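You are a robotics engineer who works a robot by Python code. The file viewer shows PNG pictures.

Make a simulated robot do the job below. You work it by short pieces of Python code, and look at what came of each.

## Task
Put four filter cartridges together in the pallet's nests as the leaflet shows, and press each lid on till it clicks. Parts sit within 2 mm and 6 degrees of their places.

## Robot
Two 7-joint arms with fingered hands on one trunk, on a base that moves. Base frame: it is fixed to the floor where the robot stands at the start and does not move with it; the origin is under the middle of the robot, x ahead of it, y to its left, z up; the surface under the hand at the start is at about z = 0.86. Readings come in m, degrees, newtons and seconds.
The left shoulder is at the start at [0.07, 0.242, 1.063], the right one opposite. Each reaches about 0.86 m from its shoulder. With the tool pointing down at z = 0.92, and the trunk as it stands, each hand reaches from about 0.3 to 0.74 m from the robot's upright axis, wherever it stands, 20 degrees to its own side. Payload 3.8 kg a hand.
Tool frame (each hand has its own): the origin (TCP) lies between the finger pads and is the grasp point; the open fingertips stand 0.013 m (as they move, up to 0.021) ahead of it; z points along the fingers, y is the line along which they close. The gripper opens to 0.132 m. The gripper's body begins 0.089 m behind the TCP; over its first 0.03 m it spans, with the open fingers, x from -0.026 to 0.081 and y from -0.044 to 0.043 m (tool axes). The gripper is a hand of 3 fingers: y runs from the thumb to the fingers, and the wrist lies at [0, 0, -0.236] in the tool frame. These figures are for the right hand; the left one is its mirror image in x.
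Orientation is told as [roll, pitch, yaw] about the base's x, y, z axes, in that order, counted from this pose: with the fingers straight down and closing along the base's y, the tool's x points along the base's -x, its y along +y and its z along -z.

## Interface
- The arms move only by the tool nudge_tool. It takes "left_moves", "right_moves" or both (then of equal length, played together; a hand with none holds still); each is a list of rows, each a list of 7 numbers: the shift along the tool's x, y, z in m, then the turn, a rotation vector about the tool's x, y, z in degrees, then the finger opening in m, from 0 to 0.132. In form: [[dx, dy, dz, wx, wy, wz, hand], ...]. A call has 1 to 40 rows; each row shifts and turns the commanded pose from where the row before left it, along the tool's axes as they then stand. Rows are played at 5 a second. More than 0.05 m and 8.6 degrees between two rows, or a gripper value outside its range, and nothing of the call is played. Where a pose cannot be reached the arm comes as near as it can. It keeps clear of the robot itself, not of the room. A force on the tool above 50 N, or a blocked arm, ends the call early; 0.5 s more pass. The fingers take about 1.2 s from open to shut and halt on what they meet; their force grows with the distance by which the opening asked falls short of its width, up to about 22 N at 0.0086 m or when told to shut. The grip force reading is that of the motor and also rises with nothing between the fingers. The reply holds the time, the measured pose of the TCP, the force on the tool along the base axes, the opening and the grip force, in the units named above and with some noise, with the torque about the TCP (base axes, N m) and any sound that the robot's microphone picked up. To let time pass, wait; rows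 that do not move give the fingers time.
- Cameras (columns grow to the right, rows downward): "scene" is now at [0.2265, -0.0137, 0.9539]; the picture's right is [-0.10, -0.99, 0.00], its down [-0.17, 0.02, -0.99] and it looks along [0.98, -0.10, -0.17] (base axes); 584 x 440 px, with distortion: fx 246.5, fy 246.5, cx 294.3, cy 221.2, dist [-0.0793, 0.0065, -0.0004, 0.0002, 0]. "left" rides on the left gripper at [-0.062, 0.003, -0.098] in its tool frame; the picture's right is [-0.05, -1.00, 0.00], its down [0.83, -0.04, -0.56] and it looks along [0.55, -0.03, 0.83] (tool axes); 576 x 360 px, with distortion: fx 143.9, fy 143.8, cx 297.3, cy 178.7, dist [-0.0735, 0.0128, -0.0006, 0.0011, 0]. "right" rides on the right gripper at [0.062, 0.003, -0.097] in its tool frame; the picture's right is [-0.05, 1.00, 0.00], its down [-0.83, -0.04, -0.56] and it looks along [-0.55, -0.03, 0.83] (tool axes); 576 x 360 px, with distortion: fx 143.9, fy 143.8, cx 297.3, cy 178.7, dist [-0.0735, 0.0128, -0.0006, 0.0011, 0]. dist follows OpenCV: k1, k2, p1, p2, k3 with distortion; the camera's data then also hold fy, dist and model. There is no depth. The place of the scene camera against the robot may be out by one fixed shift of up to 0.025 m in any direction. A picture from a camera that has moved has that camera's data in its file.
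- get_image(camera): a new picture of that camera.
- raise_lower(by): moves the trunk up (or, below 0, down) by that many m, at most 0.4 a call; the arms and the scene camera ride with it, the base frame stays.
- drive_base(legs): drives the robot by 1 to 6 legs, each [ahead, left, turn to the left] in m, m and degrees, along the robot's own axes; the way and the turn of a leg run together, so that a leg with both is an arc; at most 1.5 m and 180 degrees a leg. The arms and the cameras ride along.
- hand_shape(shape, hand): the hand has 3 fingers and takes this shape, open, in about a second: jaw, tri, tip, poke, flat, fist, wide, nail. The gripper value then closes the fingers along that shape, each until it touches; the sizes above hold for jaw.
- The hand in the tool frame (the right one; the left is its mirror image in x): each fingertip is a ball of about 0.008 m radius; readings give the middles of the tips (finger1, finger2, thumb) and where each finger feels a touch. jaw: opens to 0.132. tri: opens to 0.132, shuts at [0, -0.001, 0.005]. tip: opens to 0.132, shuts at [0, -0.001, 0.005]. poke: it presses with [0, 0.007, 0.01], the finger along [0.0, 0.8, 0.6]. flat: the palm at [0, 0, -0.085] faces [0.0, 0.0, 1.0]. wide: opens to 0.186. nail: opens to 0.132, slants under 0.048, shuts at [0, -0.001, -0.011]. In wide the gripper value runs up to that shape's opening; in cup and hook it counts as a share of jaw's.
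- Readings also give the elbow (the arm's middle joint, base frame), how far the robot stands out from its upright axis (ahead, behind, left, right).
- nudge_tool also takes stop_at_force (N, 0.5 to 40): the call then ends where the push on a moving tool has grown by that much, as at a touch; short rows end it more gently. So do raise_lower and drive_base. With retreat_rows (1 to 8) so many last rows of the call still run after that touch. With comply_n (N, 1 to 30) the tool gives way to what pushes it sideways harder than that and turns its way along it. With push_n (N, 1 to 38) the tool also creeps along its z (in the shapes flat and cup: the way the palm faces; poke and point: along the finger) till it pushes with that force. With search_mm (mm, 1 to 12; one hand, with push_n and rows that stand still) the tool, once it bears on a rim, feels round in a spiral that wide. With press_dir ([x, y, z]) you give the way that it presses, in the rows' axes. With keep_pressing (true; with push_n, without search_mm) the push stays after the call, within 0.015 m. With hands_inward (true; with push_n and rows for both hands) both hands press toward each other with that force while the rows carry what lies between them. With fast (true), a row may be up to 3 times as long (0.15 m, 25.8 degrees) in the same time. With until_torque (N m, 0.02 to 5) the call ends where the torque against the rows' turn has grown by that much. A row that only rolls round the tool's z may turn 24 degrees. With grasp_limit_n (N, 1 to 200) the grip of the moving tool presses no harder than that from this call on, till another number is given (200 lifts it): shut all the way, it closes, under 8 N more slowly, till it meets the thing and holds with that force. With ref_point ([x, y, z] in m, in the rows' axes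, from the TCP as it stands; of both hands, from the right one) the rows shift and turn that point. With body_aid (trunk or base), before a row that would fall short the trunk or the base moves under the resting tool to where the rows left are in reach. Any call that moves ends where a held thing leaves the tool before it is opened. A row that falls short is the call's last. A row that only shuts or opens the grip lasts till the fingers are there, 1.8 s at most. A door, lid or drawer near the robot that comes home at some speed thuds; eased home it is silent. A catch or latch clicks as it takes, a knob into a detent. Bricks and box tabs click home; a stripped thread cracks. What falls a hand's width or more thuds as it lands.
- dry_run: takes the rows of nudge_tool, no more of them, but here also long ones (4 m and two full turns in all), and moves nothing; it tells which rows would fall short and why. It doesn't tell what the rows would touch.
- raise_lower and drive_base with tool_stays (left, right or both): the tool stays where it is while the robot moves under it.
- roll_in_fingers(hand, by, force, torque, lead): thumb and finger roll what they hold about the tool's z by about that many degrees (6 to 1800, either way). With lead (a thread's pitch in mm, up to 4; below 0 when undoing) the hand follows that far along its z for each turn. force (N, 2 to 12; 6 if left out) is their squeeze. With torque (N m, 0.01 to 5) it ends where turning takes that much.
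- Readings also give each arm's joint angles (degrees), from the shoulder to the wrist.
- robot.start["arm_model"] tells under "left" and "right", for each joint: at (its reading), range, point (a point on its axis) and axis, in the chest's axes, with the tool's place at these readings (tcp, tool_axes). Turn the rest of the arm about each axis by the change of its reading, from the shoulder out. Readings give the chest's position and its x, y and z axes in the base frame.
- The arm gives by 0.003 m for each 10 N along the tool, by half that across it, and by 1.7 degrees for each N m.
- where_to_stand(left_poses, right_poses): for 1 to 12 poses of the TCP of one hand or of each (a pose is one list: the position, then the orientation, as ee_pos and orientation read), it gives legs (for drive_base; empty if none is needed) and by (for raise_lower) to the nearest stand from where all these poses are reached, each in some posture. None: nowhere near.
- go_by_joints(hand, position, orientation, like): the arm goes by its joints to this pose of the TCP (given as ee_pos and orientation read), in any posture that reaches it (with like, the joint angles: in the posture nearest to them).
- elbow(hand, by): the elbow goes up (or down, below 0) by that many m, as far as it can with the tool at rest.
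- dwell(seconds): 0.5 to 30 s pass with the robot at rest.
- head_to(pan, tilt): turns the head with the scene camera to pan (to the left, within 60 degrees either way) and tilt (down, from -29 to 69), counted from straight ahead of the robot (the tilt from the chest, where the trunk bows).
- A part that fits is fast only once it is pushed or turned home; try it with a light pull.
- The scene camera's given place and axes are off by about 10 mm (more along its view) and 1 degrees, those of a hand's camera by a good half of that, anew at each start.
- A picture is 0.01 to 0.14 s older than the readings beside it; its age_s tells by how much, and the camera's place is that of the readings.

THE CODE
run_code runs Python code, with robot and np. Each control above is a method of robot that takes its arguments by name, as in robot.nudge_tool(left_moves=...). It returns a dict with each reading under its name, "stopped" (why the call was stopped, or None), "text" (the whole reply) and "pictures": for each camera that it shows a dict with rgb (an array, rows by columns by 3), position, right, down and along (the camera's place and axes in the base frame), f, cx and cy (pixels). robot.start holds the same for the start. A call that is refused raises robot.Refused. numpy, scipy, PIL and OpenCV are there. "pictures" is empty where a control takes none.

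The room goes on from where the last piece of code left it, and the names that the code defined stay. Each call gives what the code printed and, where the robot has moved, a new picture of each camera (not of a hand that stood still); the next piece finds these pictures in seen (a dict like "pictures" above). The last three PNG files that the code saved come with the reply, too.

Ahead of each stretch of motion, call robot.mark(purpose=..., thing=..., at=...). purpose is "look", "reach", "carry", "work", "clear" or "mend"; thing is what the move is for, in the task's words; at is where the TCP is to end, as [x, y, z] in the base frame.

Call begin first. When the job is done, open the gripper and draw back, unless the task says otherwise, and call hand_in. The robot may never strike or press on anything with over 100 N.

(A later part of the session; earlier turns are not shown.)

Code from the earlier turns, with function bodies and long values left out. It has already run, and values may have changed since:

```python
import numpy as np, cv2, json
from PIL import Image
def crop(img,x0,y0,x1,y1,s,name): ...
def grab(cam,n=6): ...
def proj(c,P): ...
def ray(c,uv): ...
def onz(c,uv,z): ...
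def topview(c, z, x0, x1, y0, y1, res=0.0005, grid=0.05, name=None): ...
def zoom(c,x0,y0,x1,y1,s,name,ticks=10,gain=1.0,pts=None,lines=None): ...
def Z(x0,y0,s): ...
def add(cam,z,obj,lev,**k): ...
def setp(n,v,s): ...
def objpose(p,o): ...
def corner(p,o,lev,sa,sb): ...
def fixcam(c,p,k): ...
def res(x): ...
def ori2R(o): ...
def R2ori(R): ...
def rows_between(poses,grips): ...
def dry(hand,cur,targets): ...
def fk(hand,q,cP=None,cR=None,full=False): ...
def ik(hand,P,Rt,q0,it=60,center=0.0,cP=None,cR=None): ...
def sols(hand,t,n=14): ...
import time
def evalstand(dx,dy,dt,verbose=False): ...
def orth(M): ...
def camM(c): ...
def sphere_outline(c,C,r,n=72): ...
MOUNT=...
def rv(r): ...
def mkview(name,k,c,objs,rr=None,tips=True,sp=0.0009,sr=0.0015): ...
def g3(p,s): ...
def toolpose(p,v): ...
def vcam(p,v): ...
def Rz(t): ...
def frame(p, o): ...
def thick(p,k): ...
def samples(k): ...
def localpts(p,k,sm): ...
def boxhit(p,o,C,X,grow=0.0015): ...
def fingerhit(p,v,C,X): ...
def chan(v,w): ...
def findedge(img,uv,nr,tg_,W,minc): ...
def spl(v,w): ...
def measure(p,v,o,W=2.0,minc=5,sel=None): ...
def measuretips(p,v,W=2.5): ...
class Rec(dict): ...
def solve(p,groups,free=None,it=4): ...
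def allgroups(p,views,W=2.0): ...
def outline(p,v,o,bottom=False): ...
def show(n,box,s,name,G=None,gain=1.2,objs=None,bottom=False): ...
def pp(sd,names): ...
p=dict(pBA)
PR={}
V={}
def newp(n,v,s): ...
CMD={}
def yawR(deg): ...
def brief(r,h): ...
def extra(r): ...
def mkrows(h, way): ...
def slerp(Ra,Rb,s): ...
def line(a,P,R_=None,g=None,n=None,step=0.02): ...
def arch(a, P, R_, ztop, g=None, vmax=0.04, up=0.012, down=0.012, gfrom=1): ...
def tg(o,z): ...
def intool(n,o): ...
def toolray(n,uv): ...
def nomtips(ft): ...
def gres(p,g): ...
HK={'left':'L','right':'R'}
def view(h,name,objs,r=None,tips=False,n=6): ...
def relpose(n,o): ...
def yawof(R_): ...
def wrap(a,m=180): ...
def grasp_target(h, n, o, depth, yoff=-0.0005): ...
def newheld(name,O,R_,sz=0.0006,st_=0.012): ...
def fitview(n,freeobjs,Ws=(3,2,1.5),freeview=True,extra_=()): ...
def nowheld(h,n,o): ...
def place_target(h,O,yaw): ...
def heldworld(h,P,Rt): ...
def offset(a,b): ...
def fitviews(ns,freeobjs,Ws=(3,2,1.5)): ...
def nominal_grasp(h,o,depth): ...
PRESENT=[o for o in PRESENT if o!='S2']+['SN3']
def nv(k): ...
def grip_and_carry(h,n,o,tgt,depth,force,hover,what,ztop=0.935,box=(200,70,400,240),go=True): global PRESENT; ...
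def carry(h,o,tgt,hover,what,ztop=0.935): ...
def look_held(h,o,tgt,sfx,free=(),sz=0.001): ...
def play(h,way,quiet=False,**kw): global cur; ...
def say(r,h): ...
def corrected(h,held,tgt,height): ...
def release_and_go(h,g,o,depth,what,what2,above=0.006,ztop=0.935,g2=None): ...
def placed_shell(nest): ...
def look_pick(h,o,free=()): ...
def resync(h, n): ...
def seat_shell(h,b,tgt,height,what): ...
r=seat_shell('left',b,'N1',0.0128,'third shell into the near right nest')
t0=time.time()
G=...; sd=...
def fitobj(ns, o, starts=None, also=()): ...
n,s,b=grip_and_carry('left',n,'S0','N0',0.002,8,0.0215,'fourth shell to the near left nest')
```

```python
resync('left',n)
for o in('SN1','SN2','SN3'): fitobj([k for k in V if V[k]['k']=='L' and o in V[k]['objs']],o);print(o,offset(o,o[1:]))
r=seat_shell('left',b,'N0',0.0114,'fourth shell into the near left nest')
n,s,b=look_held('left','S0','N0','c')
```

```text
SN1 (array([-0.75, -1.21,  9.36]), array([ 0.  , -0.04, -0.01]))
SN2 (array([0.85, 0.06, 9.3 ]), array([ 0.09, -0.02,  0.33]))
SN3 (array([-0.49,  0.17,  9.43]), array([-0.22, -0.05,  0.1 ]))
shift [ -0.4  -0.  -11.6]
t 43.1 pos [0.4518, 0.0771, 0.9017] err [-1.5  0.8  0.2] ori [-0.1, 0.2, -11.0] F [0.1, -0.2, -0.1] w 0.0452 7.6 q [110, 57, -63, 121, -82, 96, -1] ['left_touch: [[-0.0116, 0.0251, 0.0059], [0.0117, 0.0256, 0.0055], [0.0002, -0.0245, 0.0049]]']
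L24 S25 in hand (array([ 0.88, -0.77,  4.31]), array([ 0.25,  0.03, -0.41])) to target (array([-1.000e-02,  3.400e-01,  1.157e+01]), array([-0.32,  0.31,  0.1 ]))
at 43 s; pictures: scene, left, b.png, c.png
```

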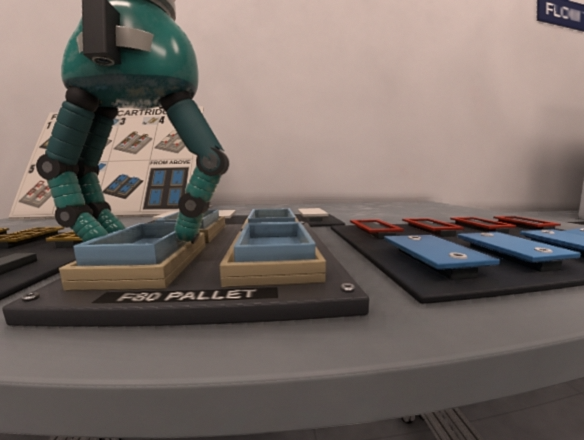

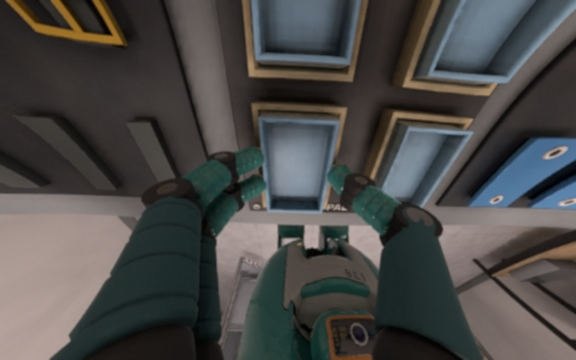

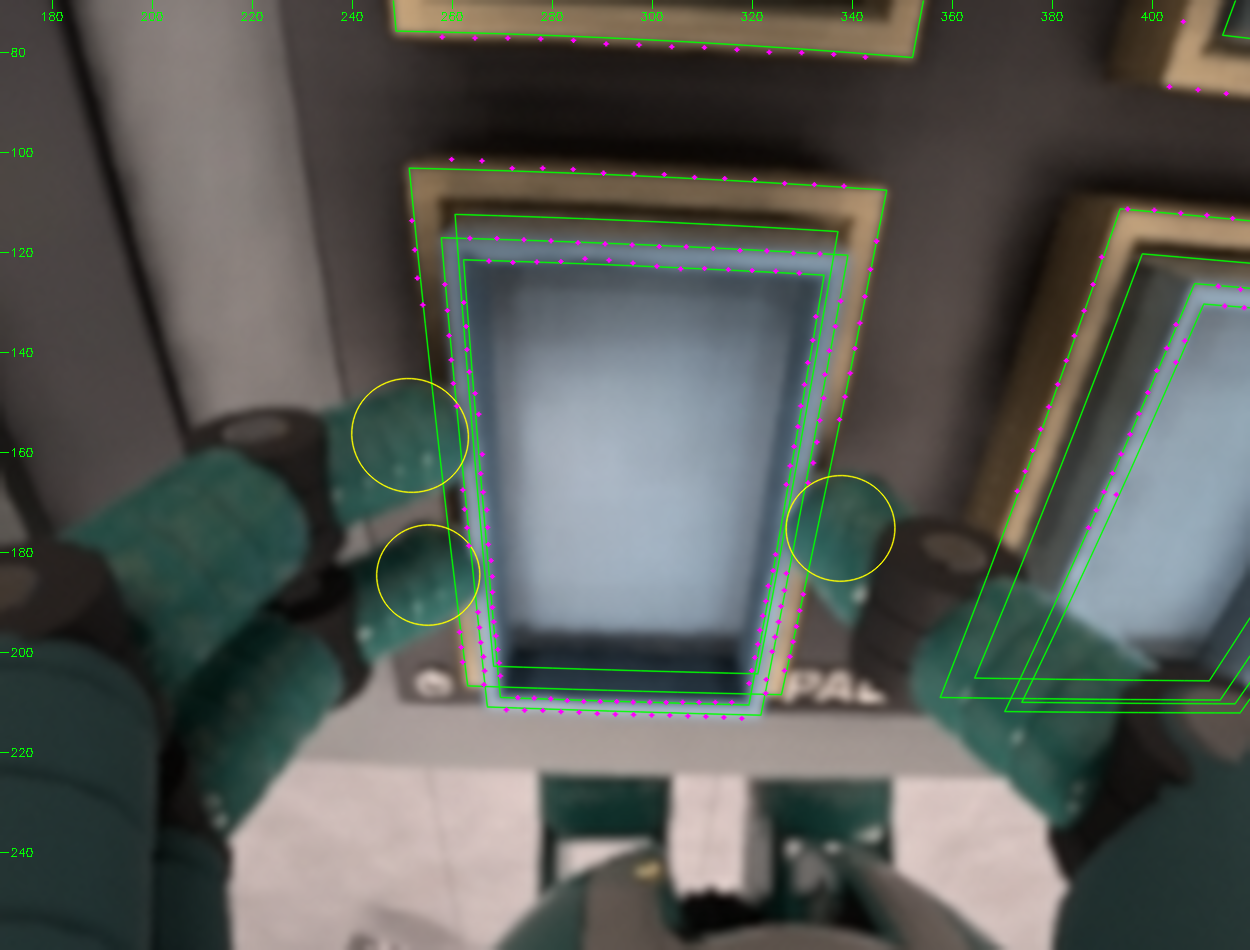

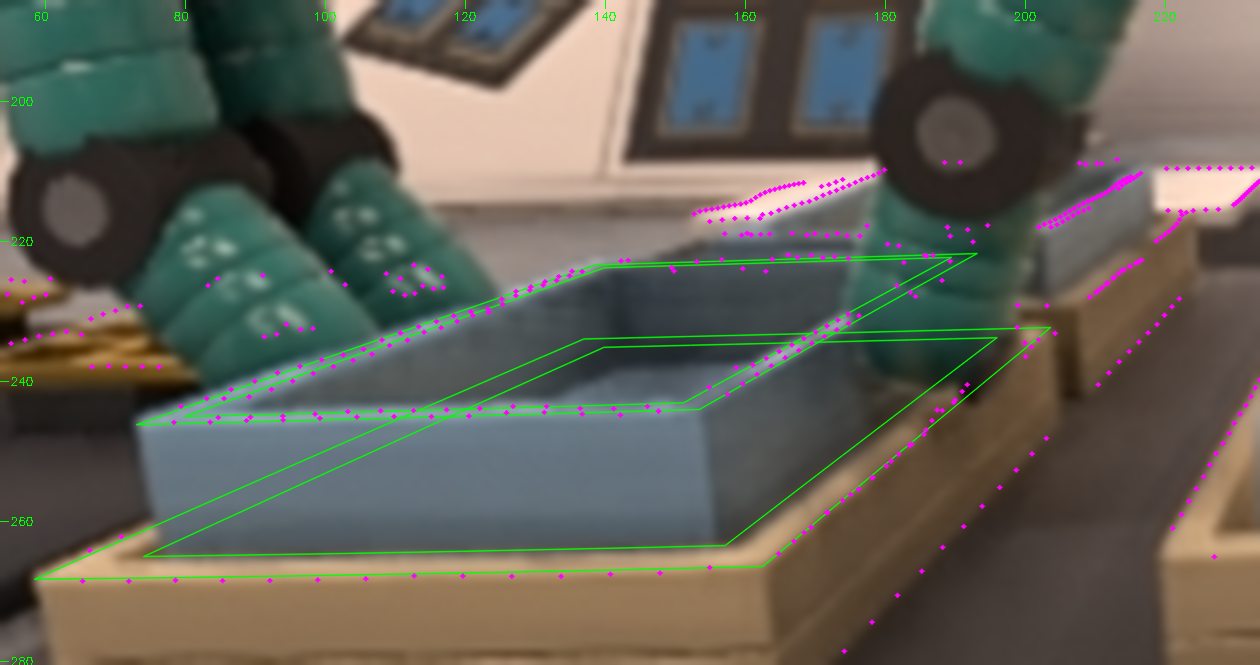

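```python
resync('left',n)
P,R_,_=CMD['left']
robot.mark(purpose='clear',thing='fourth shell',at=(P+[0,0,0.02]).tolist())
r=play('left',[(P,R_,0.061)]);placed_shell('N0')
O,Rn=frame(p,'N1');Rt=yawR(yawof(Rn))
Pg=O+Rn@np.array([-0.0005,0,0.0094])-Rt@np.array([0,-0.0007,0.0062])
robot.mark(purpose='mend',thing='centre the near right shell in its nest',at=Pg.tolist())
way=arch(CMD['left'],Pg+[0,0,0.002],Rt,0.92,up=0.012,down=0.010);way.append(way[-1])
r=play('left',way)
n,s=look_pick('left','SN1',['SN0']);print(intool(n,'N1'),offset('SN1','N1'),offset('SN0','N0'))
show(n,(100,60,420,260),4.5,'a.png');zoom(V[s]['c'],180,180,350,290,8,'b.png',gain=1.3)
```

```text
t 44.3 pos [0.4518, 0.077, 0.9019] err [-1.6  0.4  0. ] ori [-0.1, 0.2, -11.0] F [0.8, 0.8, -0.7] w 0.0604 0.1 q [110, 57, -63, 121, -82, 96, -1] ['left_mean force: [0.12, 0.02, -0.23]']
t 46.3 pos [0.4339, -0.0172, 0.9039] err [-0.   0.8  0.3] ori [-0.1, 0.0, -10.5] F [-0.9, -0.1, 0.3] w 0.0607 0.1 q [116, 40, -66, 110, -84, 97, 6] []
L26 S27 SN1 in tool (array([-0.81, -1.48,  8.3 ]), array([-0.06, -0.28, -0.07]))
(array([-1.55, -0.28, 17.5 ]), array([-0.1 , -0.26,  0.22])) (array([-0.69, -1.19,  9.21]), array([-0.04, -0.02,  0.29])) (array([ 0.03, -0.15,  9.4 ]), array([0.02, 0.08, 0.08]))
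at 46 s; pictures: scene, left, a.png, b.png
```

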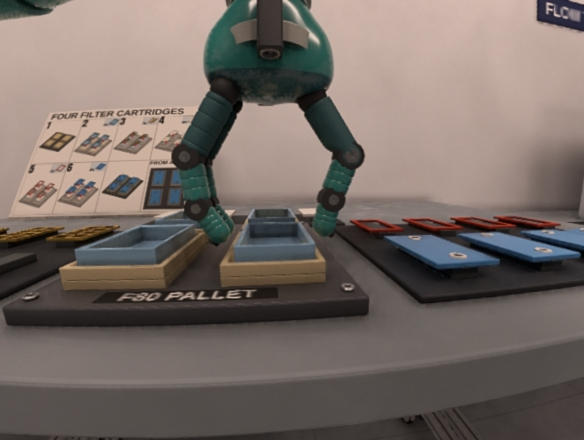

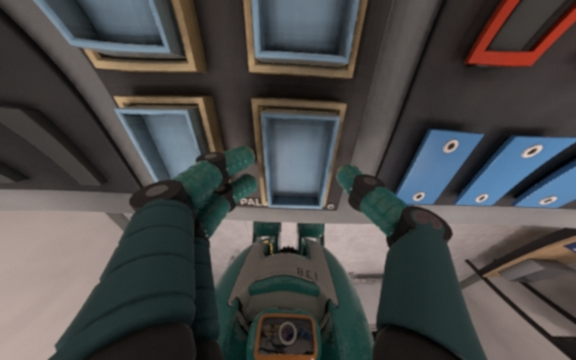

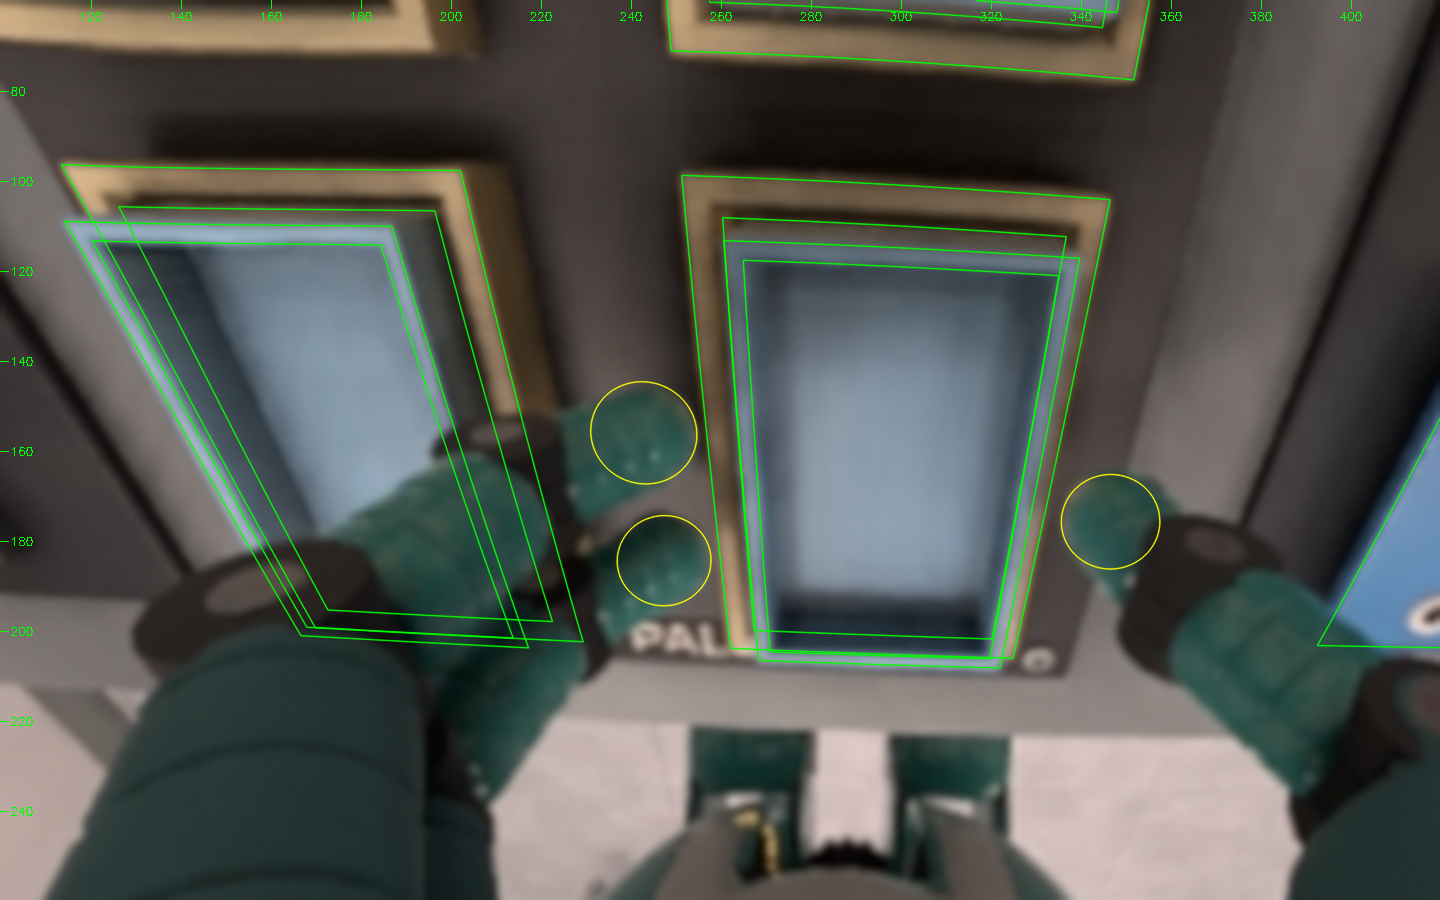

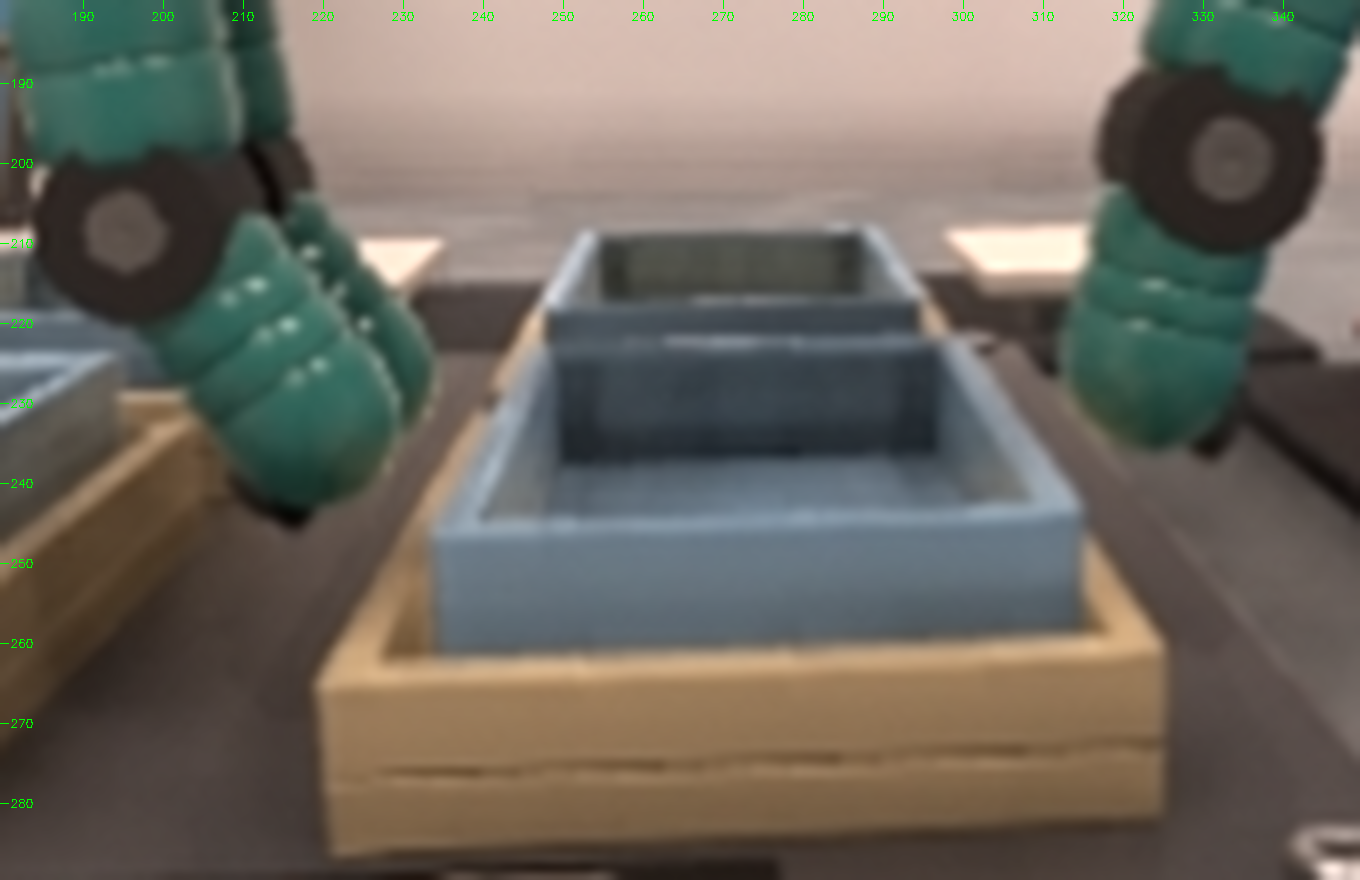

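```python
resync('left',n)
P,R_,g=CMD['left'];Pg=P+Rn@np.array([0,0.0003,-0.0022])
r=play('left',[(Pg,R_,g),(Pg,R_,0.0)],grasp_limit_n=5)
n,s=look_pick('left','SN1');print(intool(n,'N1'),offset('SN1','N1'))
```

```text
t 47.7 pos [0.4326, -0.0176, 0.9027] err [-0.4  0.3  1.4] ori [-0.1, 0.0, -10.5] F [0.2, -0.6, -0.1] w 0.0447 5.0 q [116, 40, -66, 110, -84, 97, 6] ['left_touch: [[-0.0105, 0.0251, 0.0061], [0.0117, 0.0246, 0.0056], [-0.0008, -0.0252, 0.0076]]']
L28 S29 SN1 in tool (array([-0.62, -1.01,  6.41]), array([-0.17, -0.25,  0.17]))
(array([-1.42, -1.11, 15.79]), array([-0.13, -0.24,  0.22])) (array([-0.76,  0.12,  9.39]), array([ 0.04, -0.02,  0.06]))
at 48 s; pictures: scene, left
```

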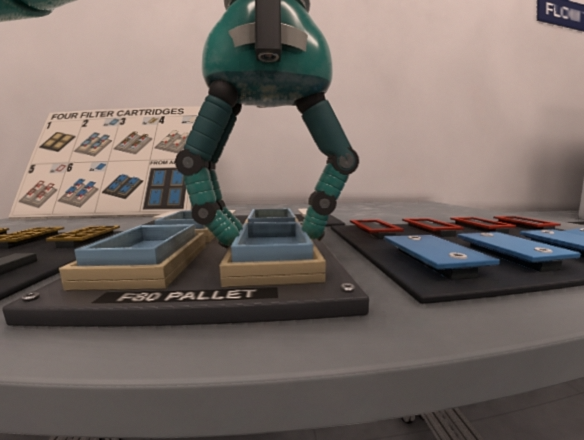

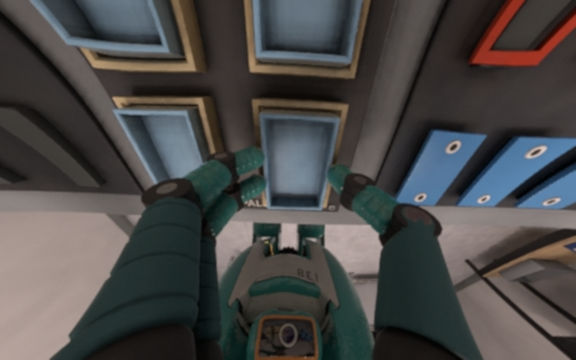

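```python
resync('left',n)
for k,h_ in dict(G=0.003,K=0.0027,F=0.005).items(): newp(k+'h',h_,0.0001)
release_and_go('left',0.056,'G3',0.0011,'near right shell','first support grid',above=0.002,ztop=0.93,g2=0.056)
n,s=look_pick('left','G3');print(offset('SN1','N1'))
show(n,(170,70,420,260),5,'a.png')
```

```text
t 48.7 pos [0.4326, -0.0175, 0.9025] err [-0.6 -0.1  0.7] ori [-0.1, 0.0, -10.5] F [0.2, -0.6, 0.3] w 0.0555 0.0 q [116, 40, -66, 110, -84, 97, 6] ['left_mean force: [0.23, -0.07, 0.06]']
t 52.7 pos [0.6353, 0.4249, 0.8815] err [-0.7  0.2 -1.4] ori [0.0, 0.3, -13.5] F [-0.8, 0.1, -0.4] w 0.0559 0.1 q [88, 91, -57, 86, -83, 91, -75] []
L30 S31 G3 in tool (array([ 0.63, -0.65,  5.38]), array([-0.06, -0.36,  0.35]))
(array([-0.76,  0.12,  9.39]), array([ 0.04, -0.02,  0.06]))
at 53 s; pictures: scene, left, a.png
```

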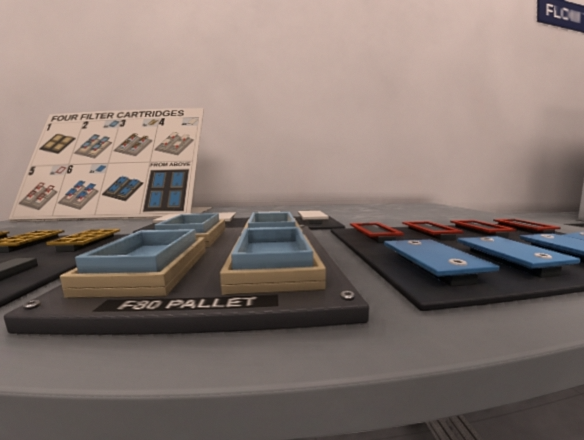

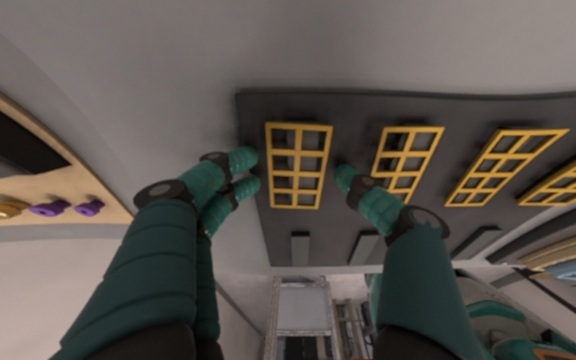

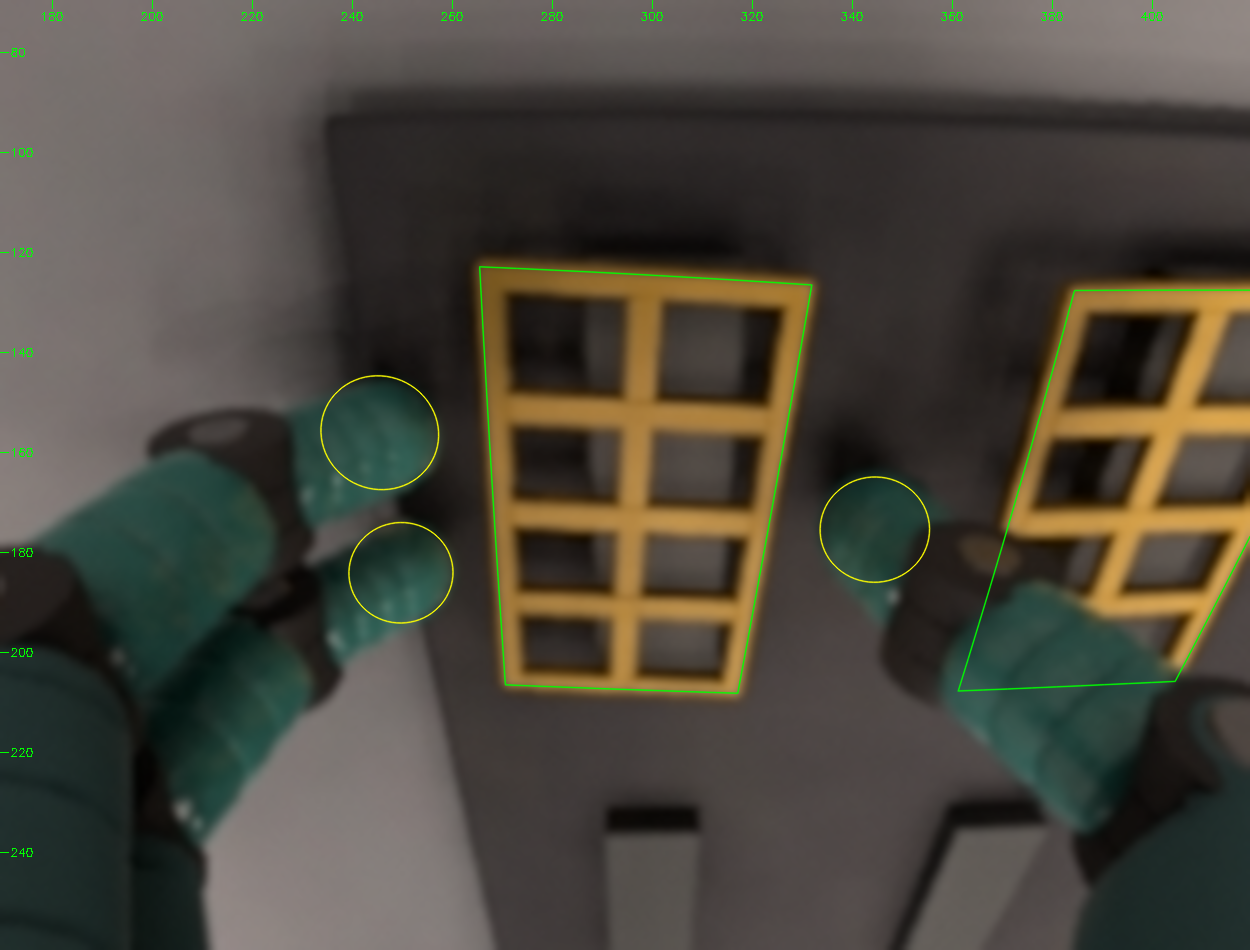

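```python
def grasp_target(h,n,o,depth,yoff=-0.0007):
    v=V[n];P,Rt=toolpose(p,v);O,R_=frame(p,o);Pc,Rc,_=v['cmd']
    dyaw=wrap(yawof(R_)-yawof(Rt))
    if abs(dyaw)<0.7: dyaw=0
    Rn=Rz(np.radians(dyaw))@Rt
    d=(O-[0,0,depth]-Rn@np.array([0,yoff,0.0046])-P)@Rn
    if abs(d[0])<0.0012: d[0]=0
    if abs(d[1])<0.0006: d[1]=0
    return Pc+Rn@d,Rz(np.radians(dyaw))@Rc
resync('left',n)
n,s,b=grip_and_carry('left',n,'G3','SN3',0.0011,4,0.0125,'first grid to the far right shell',ztop=0.93)
```

```text
t 54.5 pos [0.6368, 0.4247, 0.8807] err [-0.1 -0.4 -0.2] ori [0.0, 0.3, -13.5] F [0.1, -0.1, -0.6] w 0.0394 3.9 q [88, 91, -57, 86, -83, 91, -75] ['left_mean force: [-0.19, 0.09, 0.22]', 'left_touch: [[-0.0112, 0.0205, 0.0049], [0.0125, 0.0211, 0.005], [0.0, -0.0211, 0.0042]]']
in hand (array([ 0.73, -0.95,  3.16]), array([ 0.24, -0.5 ,  1.37]))
t 58.4 pos [0.5409, -0.0388, 0.9119] err [-0.2 -0.8  0.8] ori [-0.3, 0.0, -9.5] F [0.5, -0.2, -0.4] w 0.0394 3.8 q [116, 36, -66, 86, -88, 99, -14] ['left_touch: [[-0.0114, 0.0215, 0.0047], [0.0121, 0.0205, 0.0052], [-0.0001, -0.0217, 0.0046]]']
L33 S34 in hand (array([ 0.56, -1.07,  3.99]), array([0.6 , 0.54, 1.07])) to target (array([ 0.11, -1.26, 12.27]), array([-0.5 ,  0.6 ,  0.23]))
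at 58 s; pictures: scene, left, a.png, b.png, c.png
```

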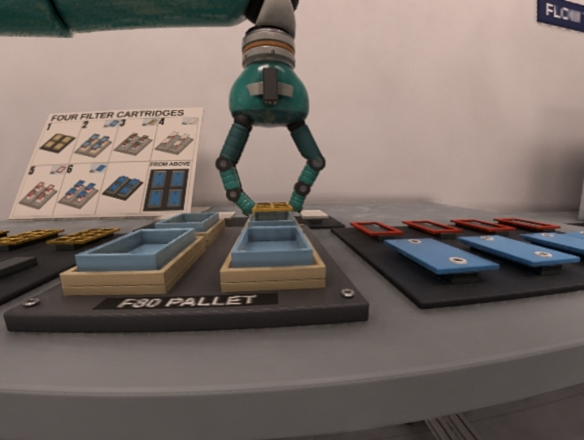

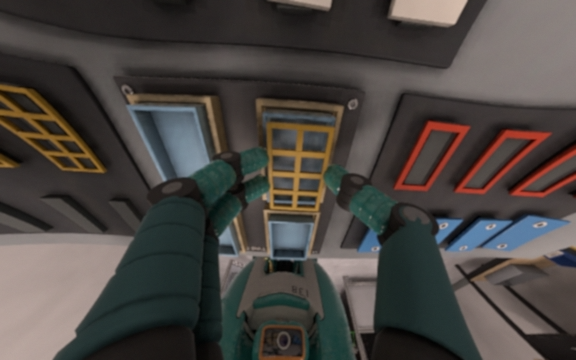

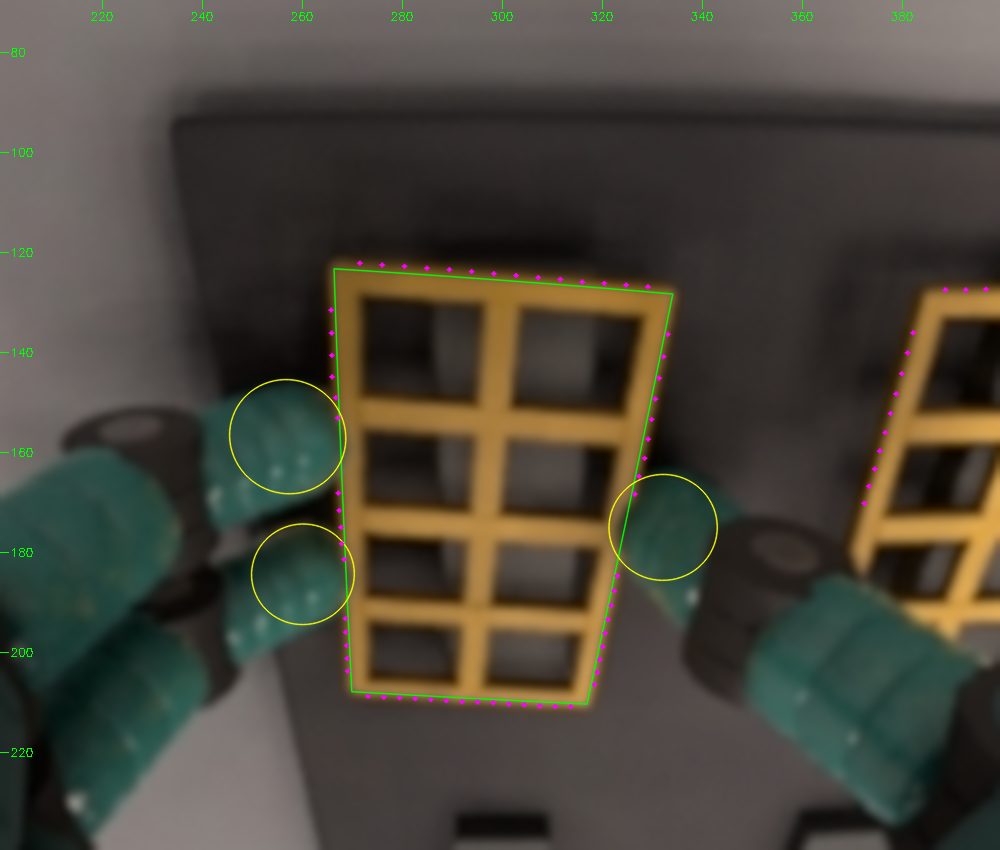

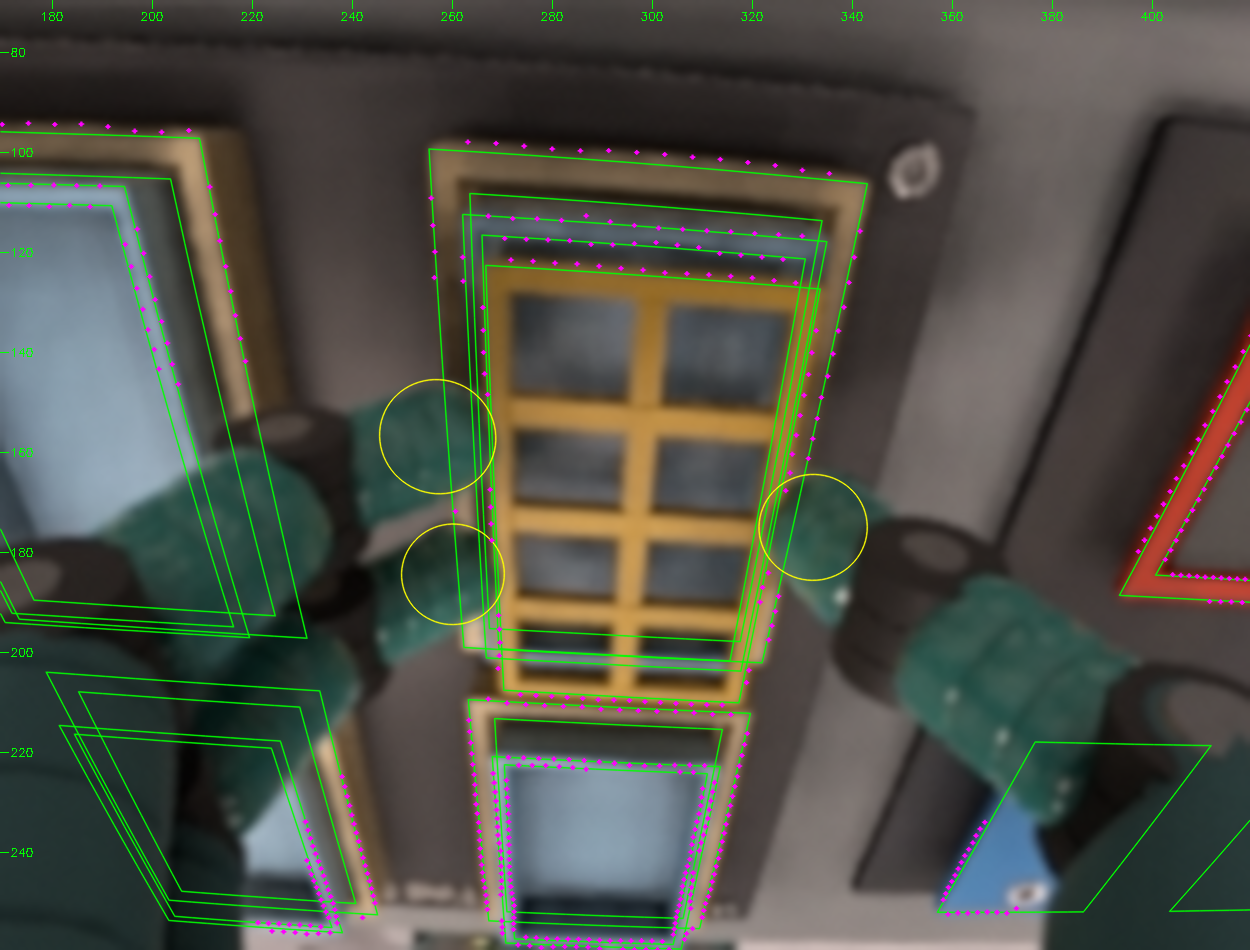

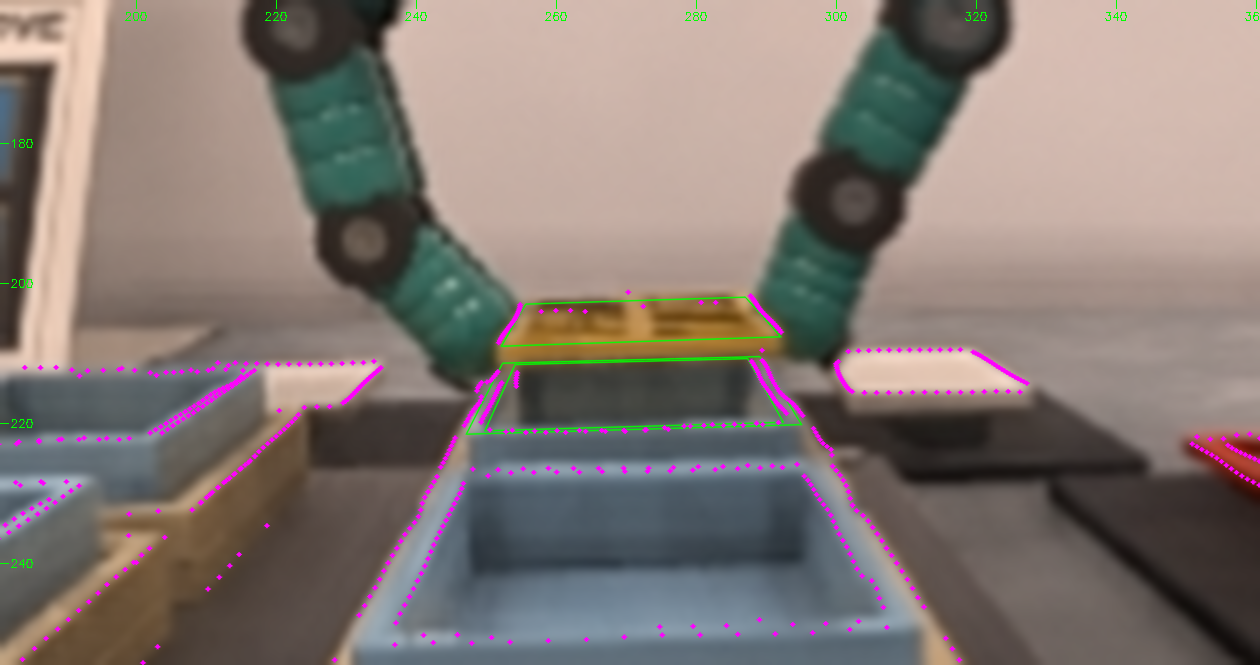

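```python
def settle_over(h,o,n,b,tgt,height,what,tol=0.5,maxit=3,aim=(0,0)):
    for it,sfx in enumerate('cdef'[:maxit]):
        d,a=offset(b,tgt);d=d-np.r_[aim,0]
        if max(abs(d[0]),abs(d[1]))<tol and abs(a[2])<0.6 and abs(d[2]-height*1e3)<0.8: return n,b,True
        resync(h,n)
        Oa,Ra=frame(p,b);Ob,Rb=frame(p,tgt);Pc,Rc,g=CMD[h]
        gain=1.0 if it==0 else 0.7
        step=np.array([-d[0]*gain,-d[1]*gain,height*1e3-d[2]])*1e-3
        step[:2][np.abs(step[:2])<0.0002]=0
        if abs(step[2])<0.0005: step[2]=0
        dy=-a[2] if abs(a[2])>0.45 else 0
        Pn=Pc+Rb@step;Rn=Rz(np.radians(dy))@Rc
        robot.mark(purpose='carry',thing=what,at=Pn.tolist());print('step',(step*1e3).round(2),round(dy,2))
        play(h,[(Pn,Rn,0.0),(Pn,Rn,0.0)])
        n,s,b=look_held(h,o,tgt,sfx)
    d,a=offset(b,tgt);d=d-np.r_[aim,0]
    return n,b,max(abs(d[0]),abs(d[1]))<tol+0.15 and abs(a[2])<0.7
n,b,ok=settle_over('left','G3',n,b,'SN3',0.0100,'first grid into the far right shell');print(ok)
```

```text
step [ 0.    1.26 -2.27] 0
t 59.0 pos [0.5418, -0.0385, 0.9093] err [ 0.7 -0.6 -0.1] ori [-0.3, 0.0, -9.5] F [-0.4, -0.2, 0.1] w 0.0392 4.1 q [116, 36, -66, 86, -88, 98, -14] ['left_touch: [[-0.0098, 0.0211, 0.0045], [0.0117, 0.021, 0.0051], [0.0003, -0.0215, 0.0035]]']
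L35 S36 in hand (array([ 0.88, -1.09,  4.61]), array([0.08, 1.62, 1.46])) to target (array([ 0.04, -0.09,  9.53]), array([ 0.  ,  1.67, -0.16]))
True
at 59 s; pictures: scene, b.png, c.png
```

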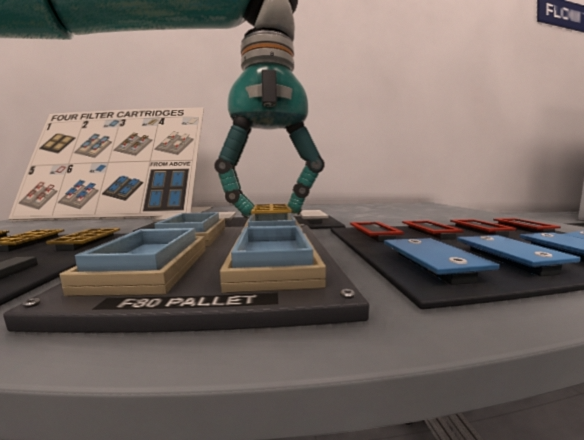

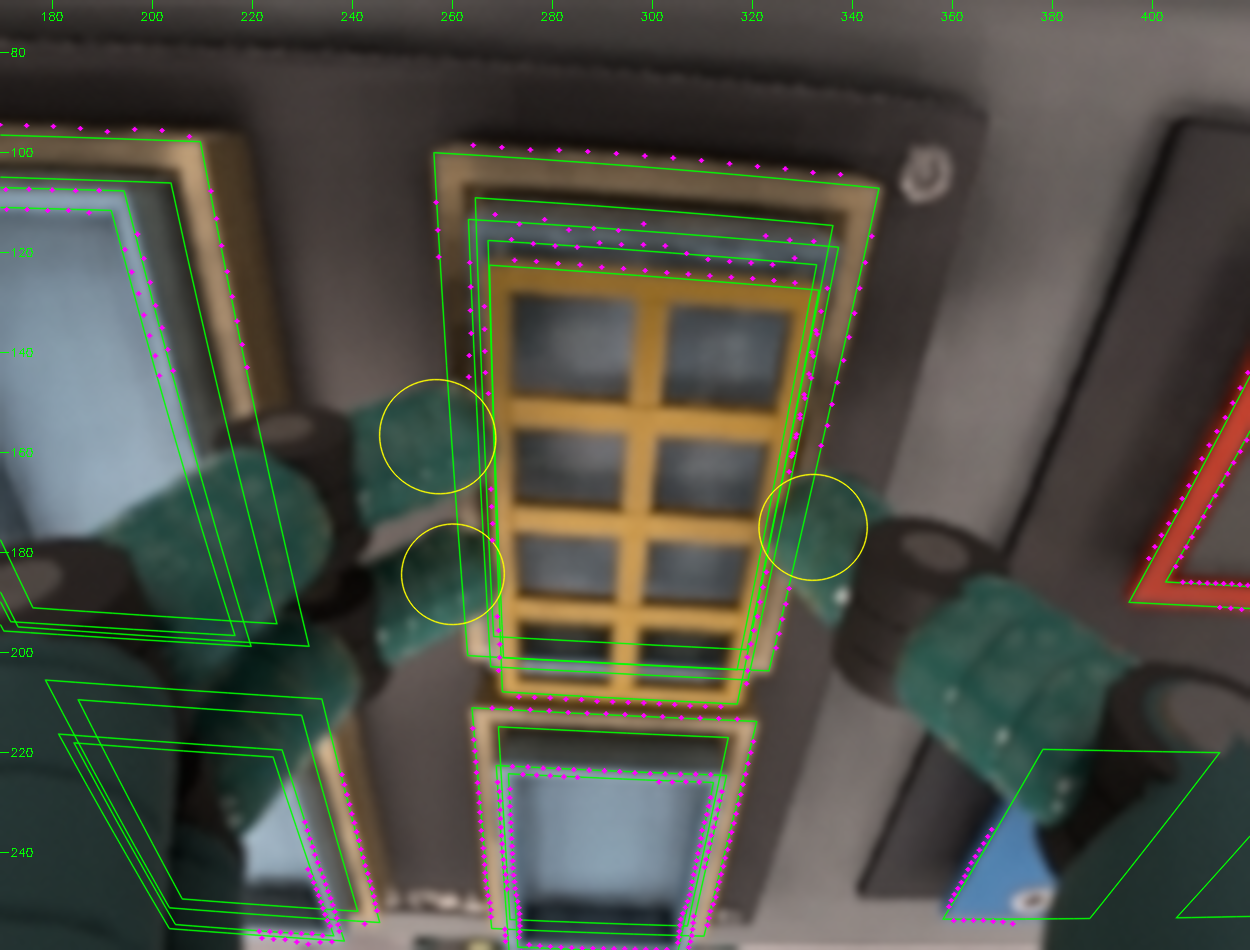

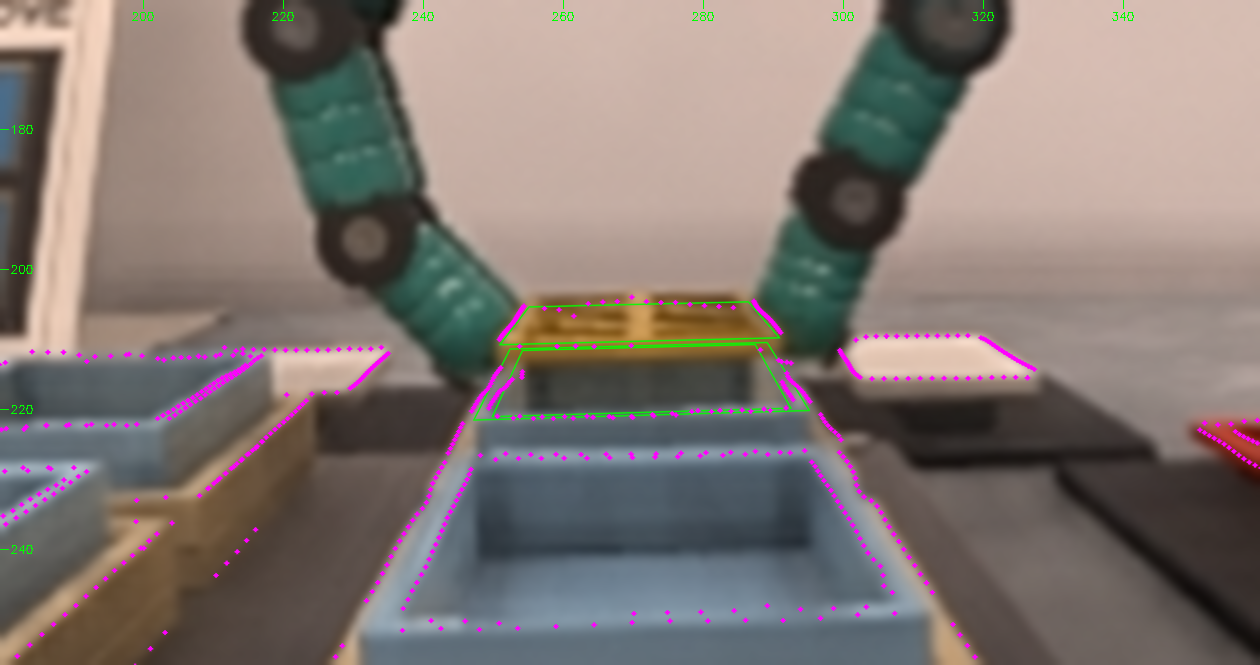

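```python
def look_held(h,o,tgt,sfx,free=(),sz=0.0003):
    b=o+sfx;n=nv(HK[h]);v=view(h,n,PRESENT+[b])
    newheld(b,*heldworld(h,v['P'],v['Rt']),sz=0.003,st_=0.02)
    fitviews([n],[b],Ws=(3,2))
    # the part's height and tilt in the hand are known from the grasp picture
    P,Rt=toolpose(p,v);newheld(b,*heldworld(h,P,Rt),sz=sz,st_=0.004)
    G,sd=fitviews([n],[b]+list(free),Ws=(2,1.5))
    s=nv('S');mkview(s,'S',grab('scene',4),PRESENT)
    print(n,s,'in hand',intool(n,b),'to target',offset(b,tgt))
    show(n,(190,80,400,240),6,'b.png',G,gain=1.5)
    u,w=proj(vcam(p,V[s]),frame(p,b)[0]).astype(int);zoom(V[s]['c'],max(0,u-80),w-35,min(584,u+80),w+45,7,'c.png',gain=1.3)
    return n,s,b
def drop(h,o,tgt,g,depth_top,what):
    P,R_,_=CMD[h]
    robot.mark(purpose='clear',thing=what,at=(P+[0,0,0.02]).tolist())
    r=play(h,[(P,R_,g)])
    n=nv(HK[h]);v=view(h,n,PRESENT);fitviews([n],[],Ws=(2,1.5))
    O,Rb=frame(p,tgt);name=o[0]+tgt[1:];newheld(name,O-[0,0,depth_top],Rb,sz=0.0003,st_=0.002)
    for s_ in 'xy': PR[name+s_]=(p[name+s_],0.001)
    v['objs']=v['objs']+[name];fitobj([n],name);v['objs']=v['objs'][:-1]
    print(n,'landed',offset(name,tgt),'to nest',offset(name,tgt[1:]))
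    a=show(n,(230,85,370,235),6,None,gain=1.6,objs=[name]);b_=zoom(v['c'],230,85,370,235,6,None,gain=1.6,ticks=0)
    Image.fromarray(np.hstack([a,b_])).save('a.png')
    s=nv('S');mkview(s,'S',grab('scene',4),PRESENT);u,w=proj(vcam(p,V[s]),O).astype(int);zoom(V[s]['c'],max(0,u-80),w-35,min(584,u+80),w+45,7,'c.png',gain=1.3)
    return n
resync('left',n)
n=drop('left','G3','SN3',0.049,0.0112,'first grid')
```

```text
t 60.0 pos [0.5418, -0.0386, 0.9094] err [ 0.5 -0.6 -0.2] ori [-0.3, 0.0, -9.5] F [-0.2, 0.3, -0.4] w 0.0489 0.0 q [116, 36, -66, 86, -88, 99, -14] ['left_mean force: [0.16, 0.17, 0.07]']
L37 landed (array([ -1.37,   0.02, -11.42]), array([ 0.01, -0.04, -0.1 ])) to nest (array([-1.85,  0.15, -2.  ]), array([-0.22, -0.09, -0.01]))
at 60 s; pictures: scene, left, a.png, c.png
```

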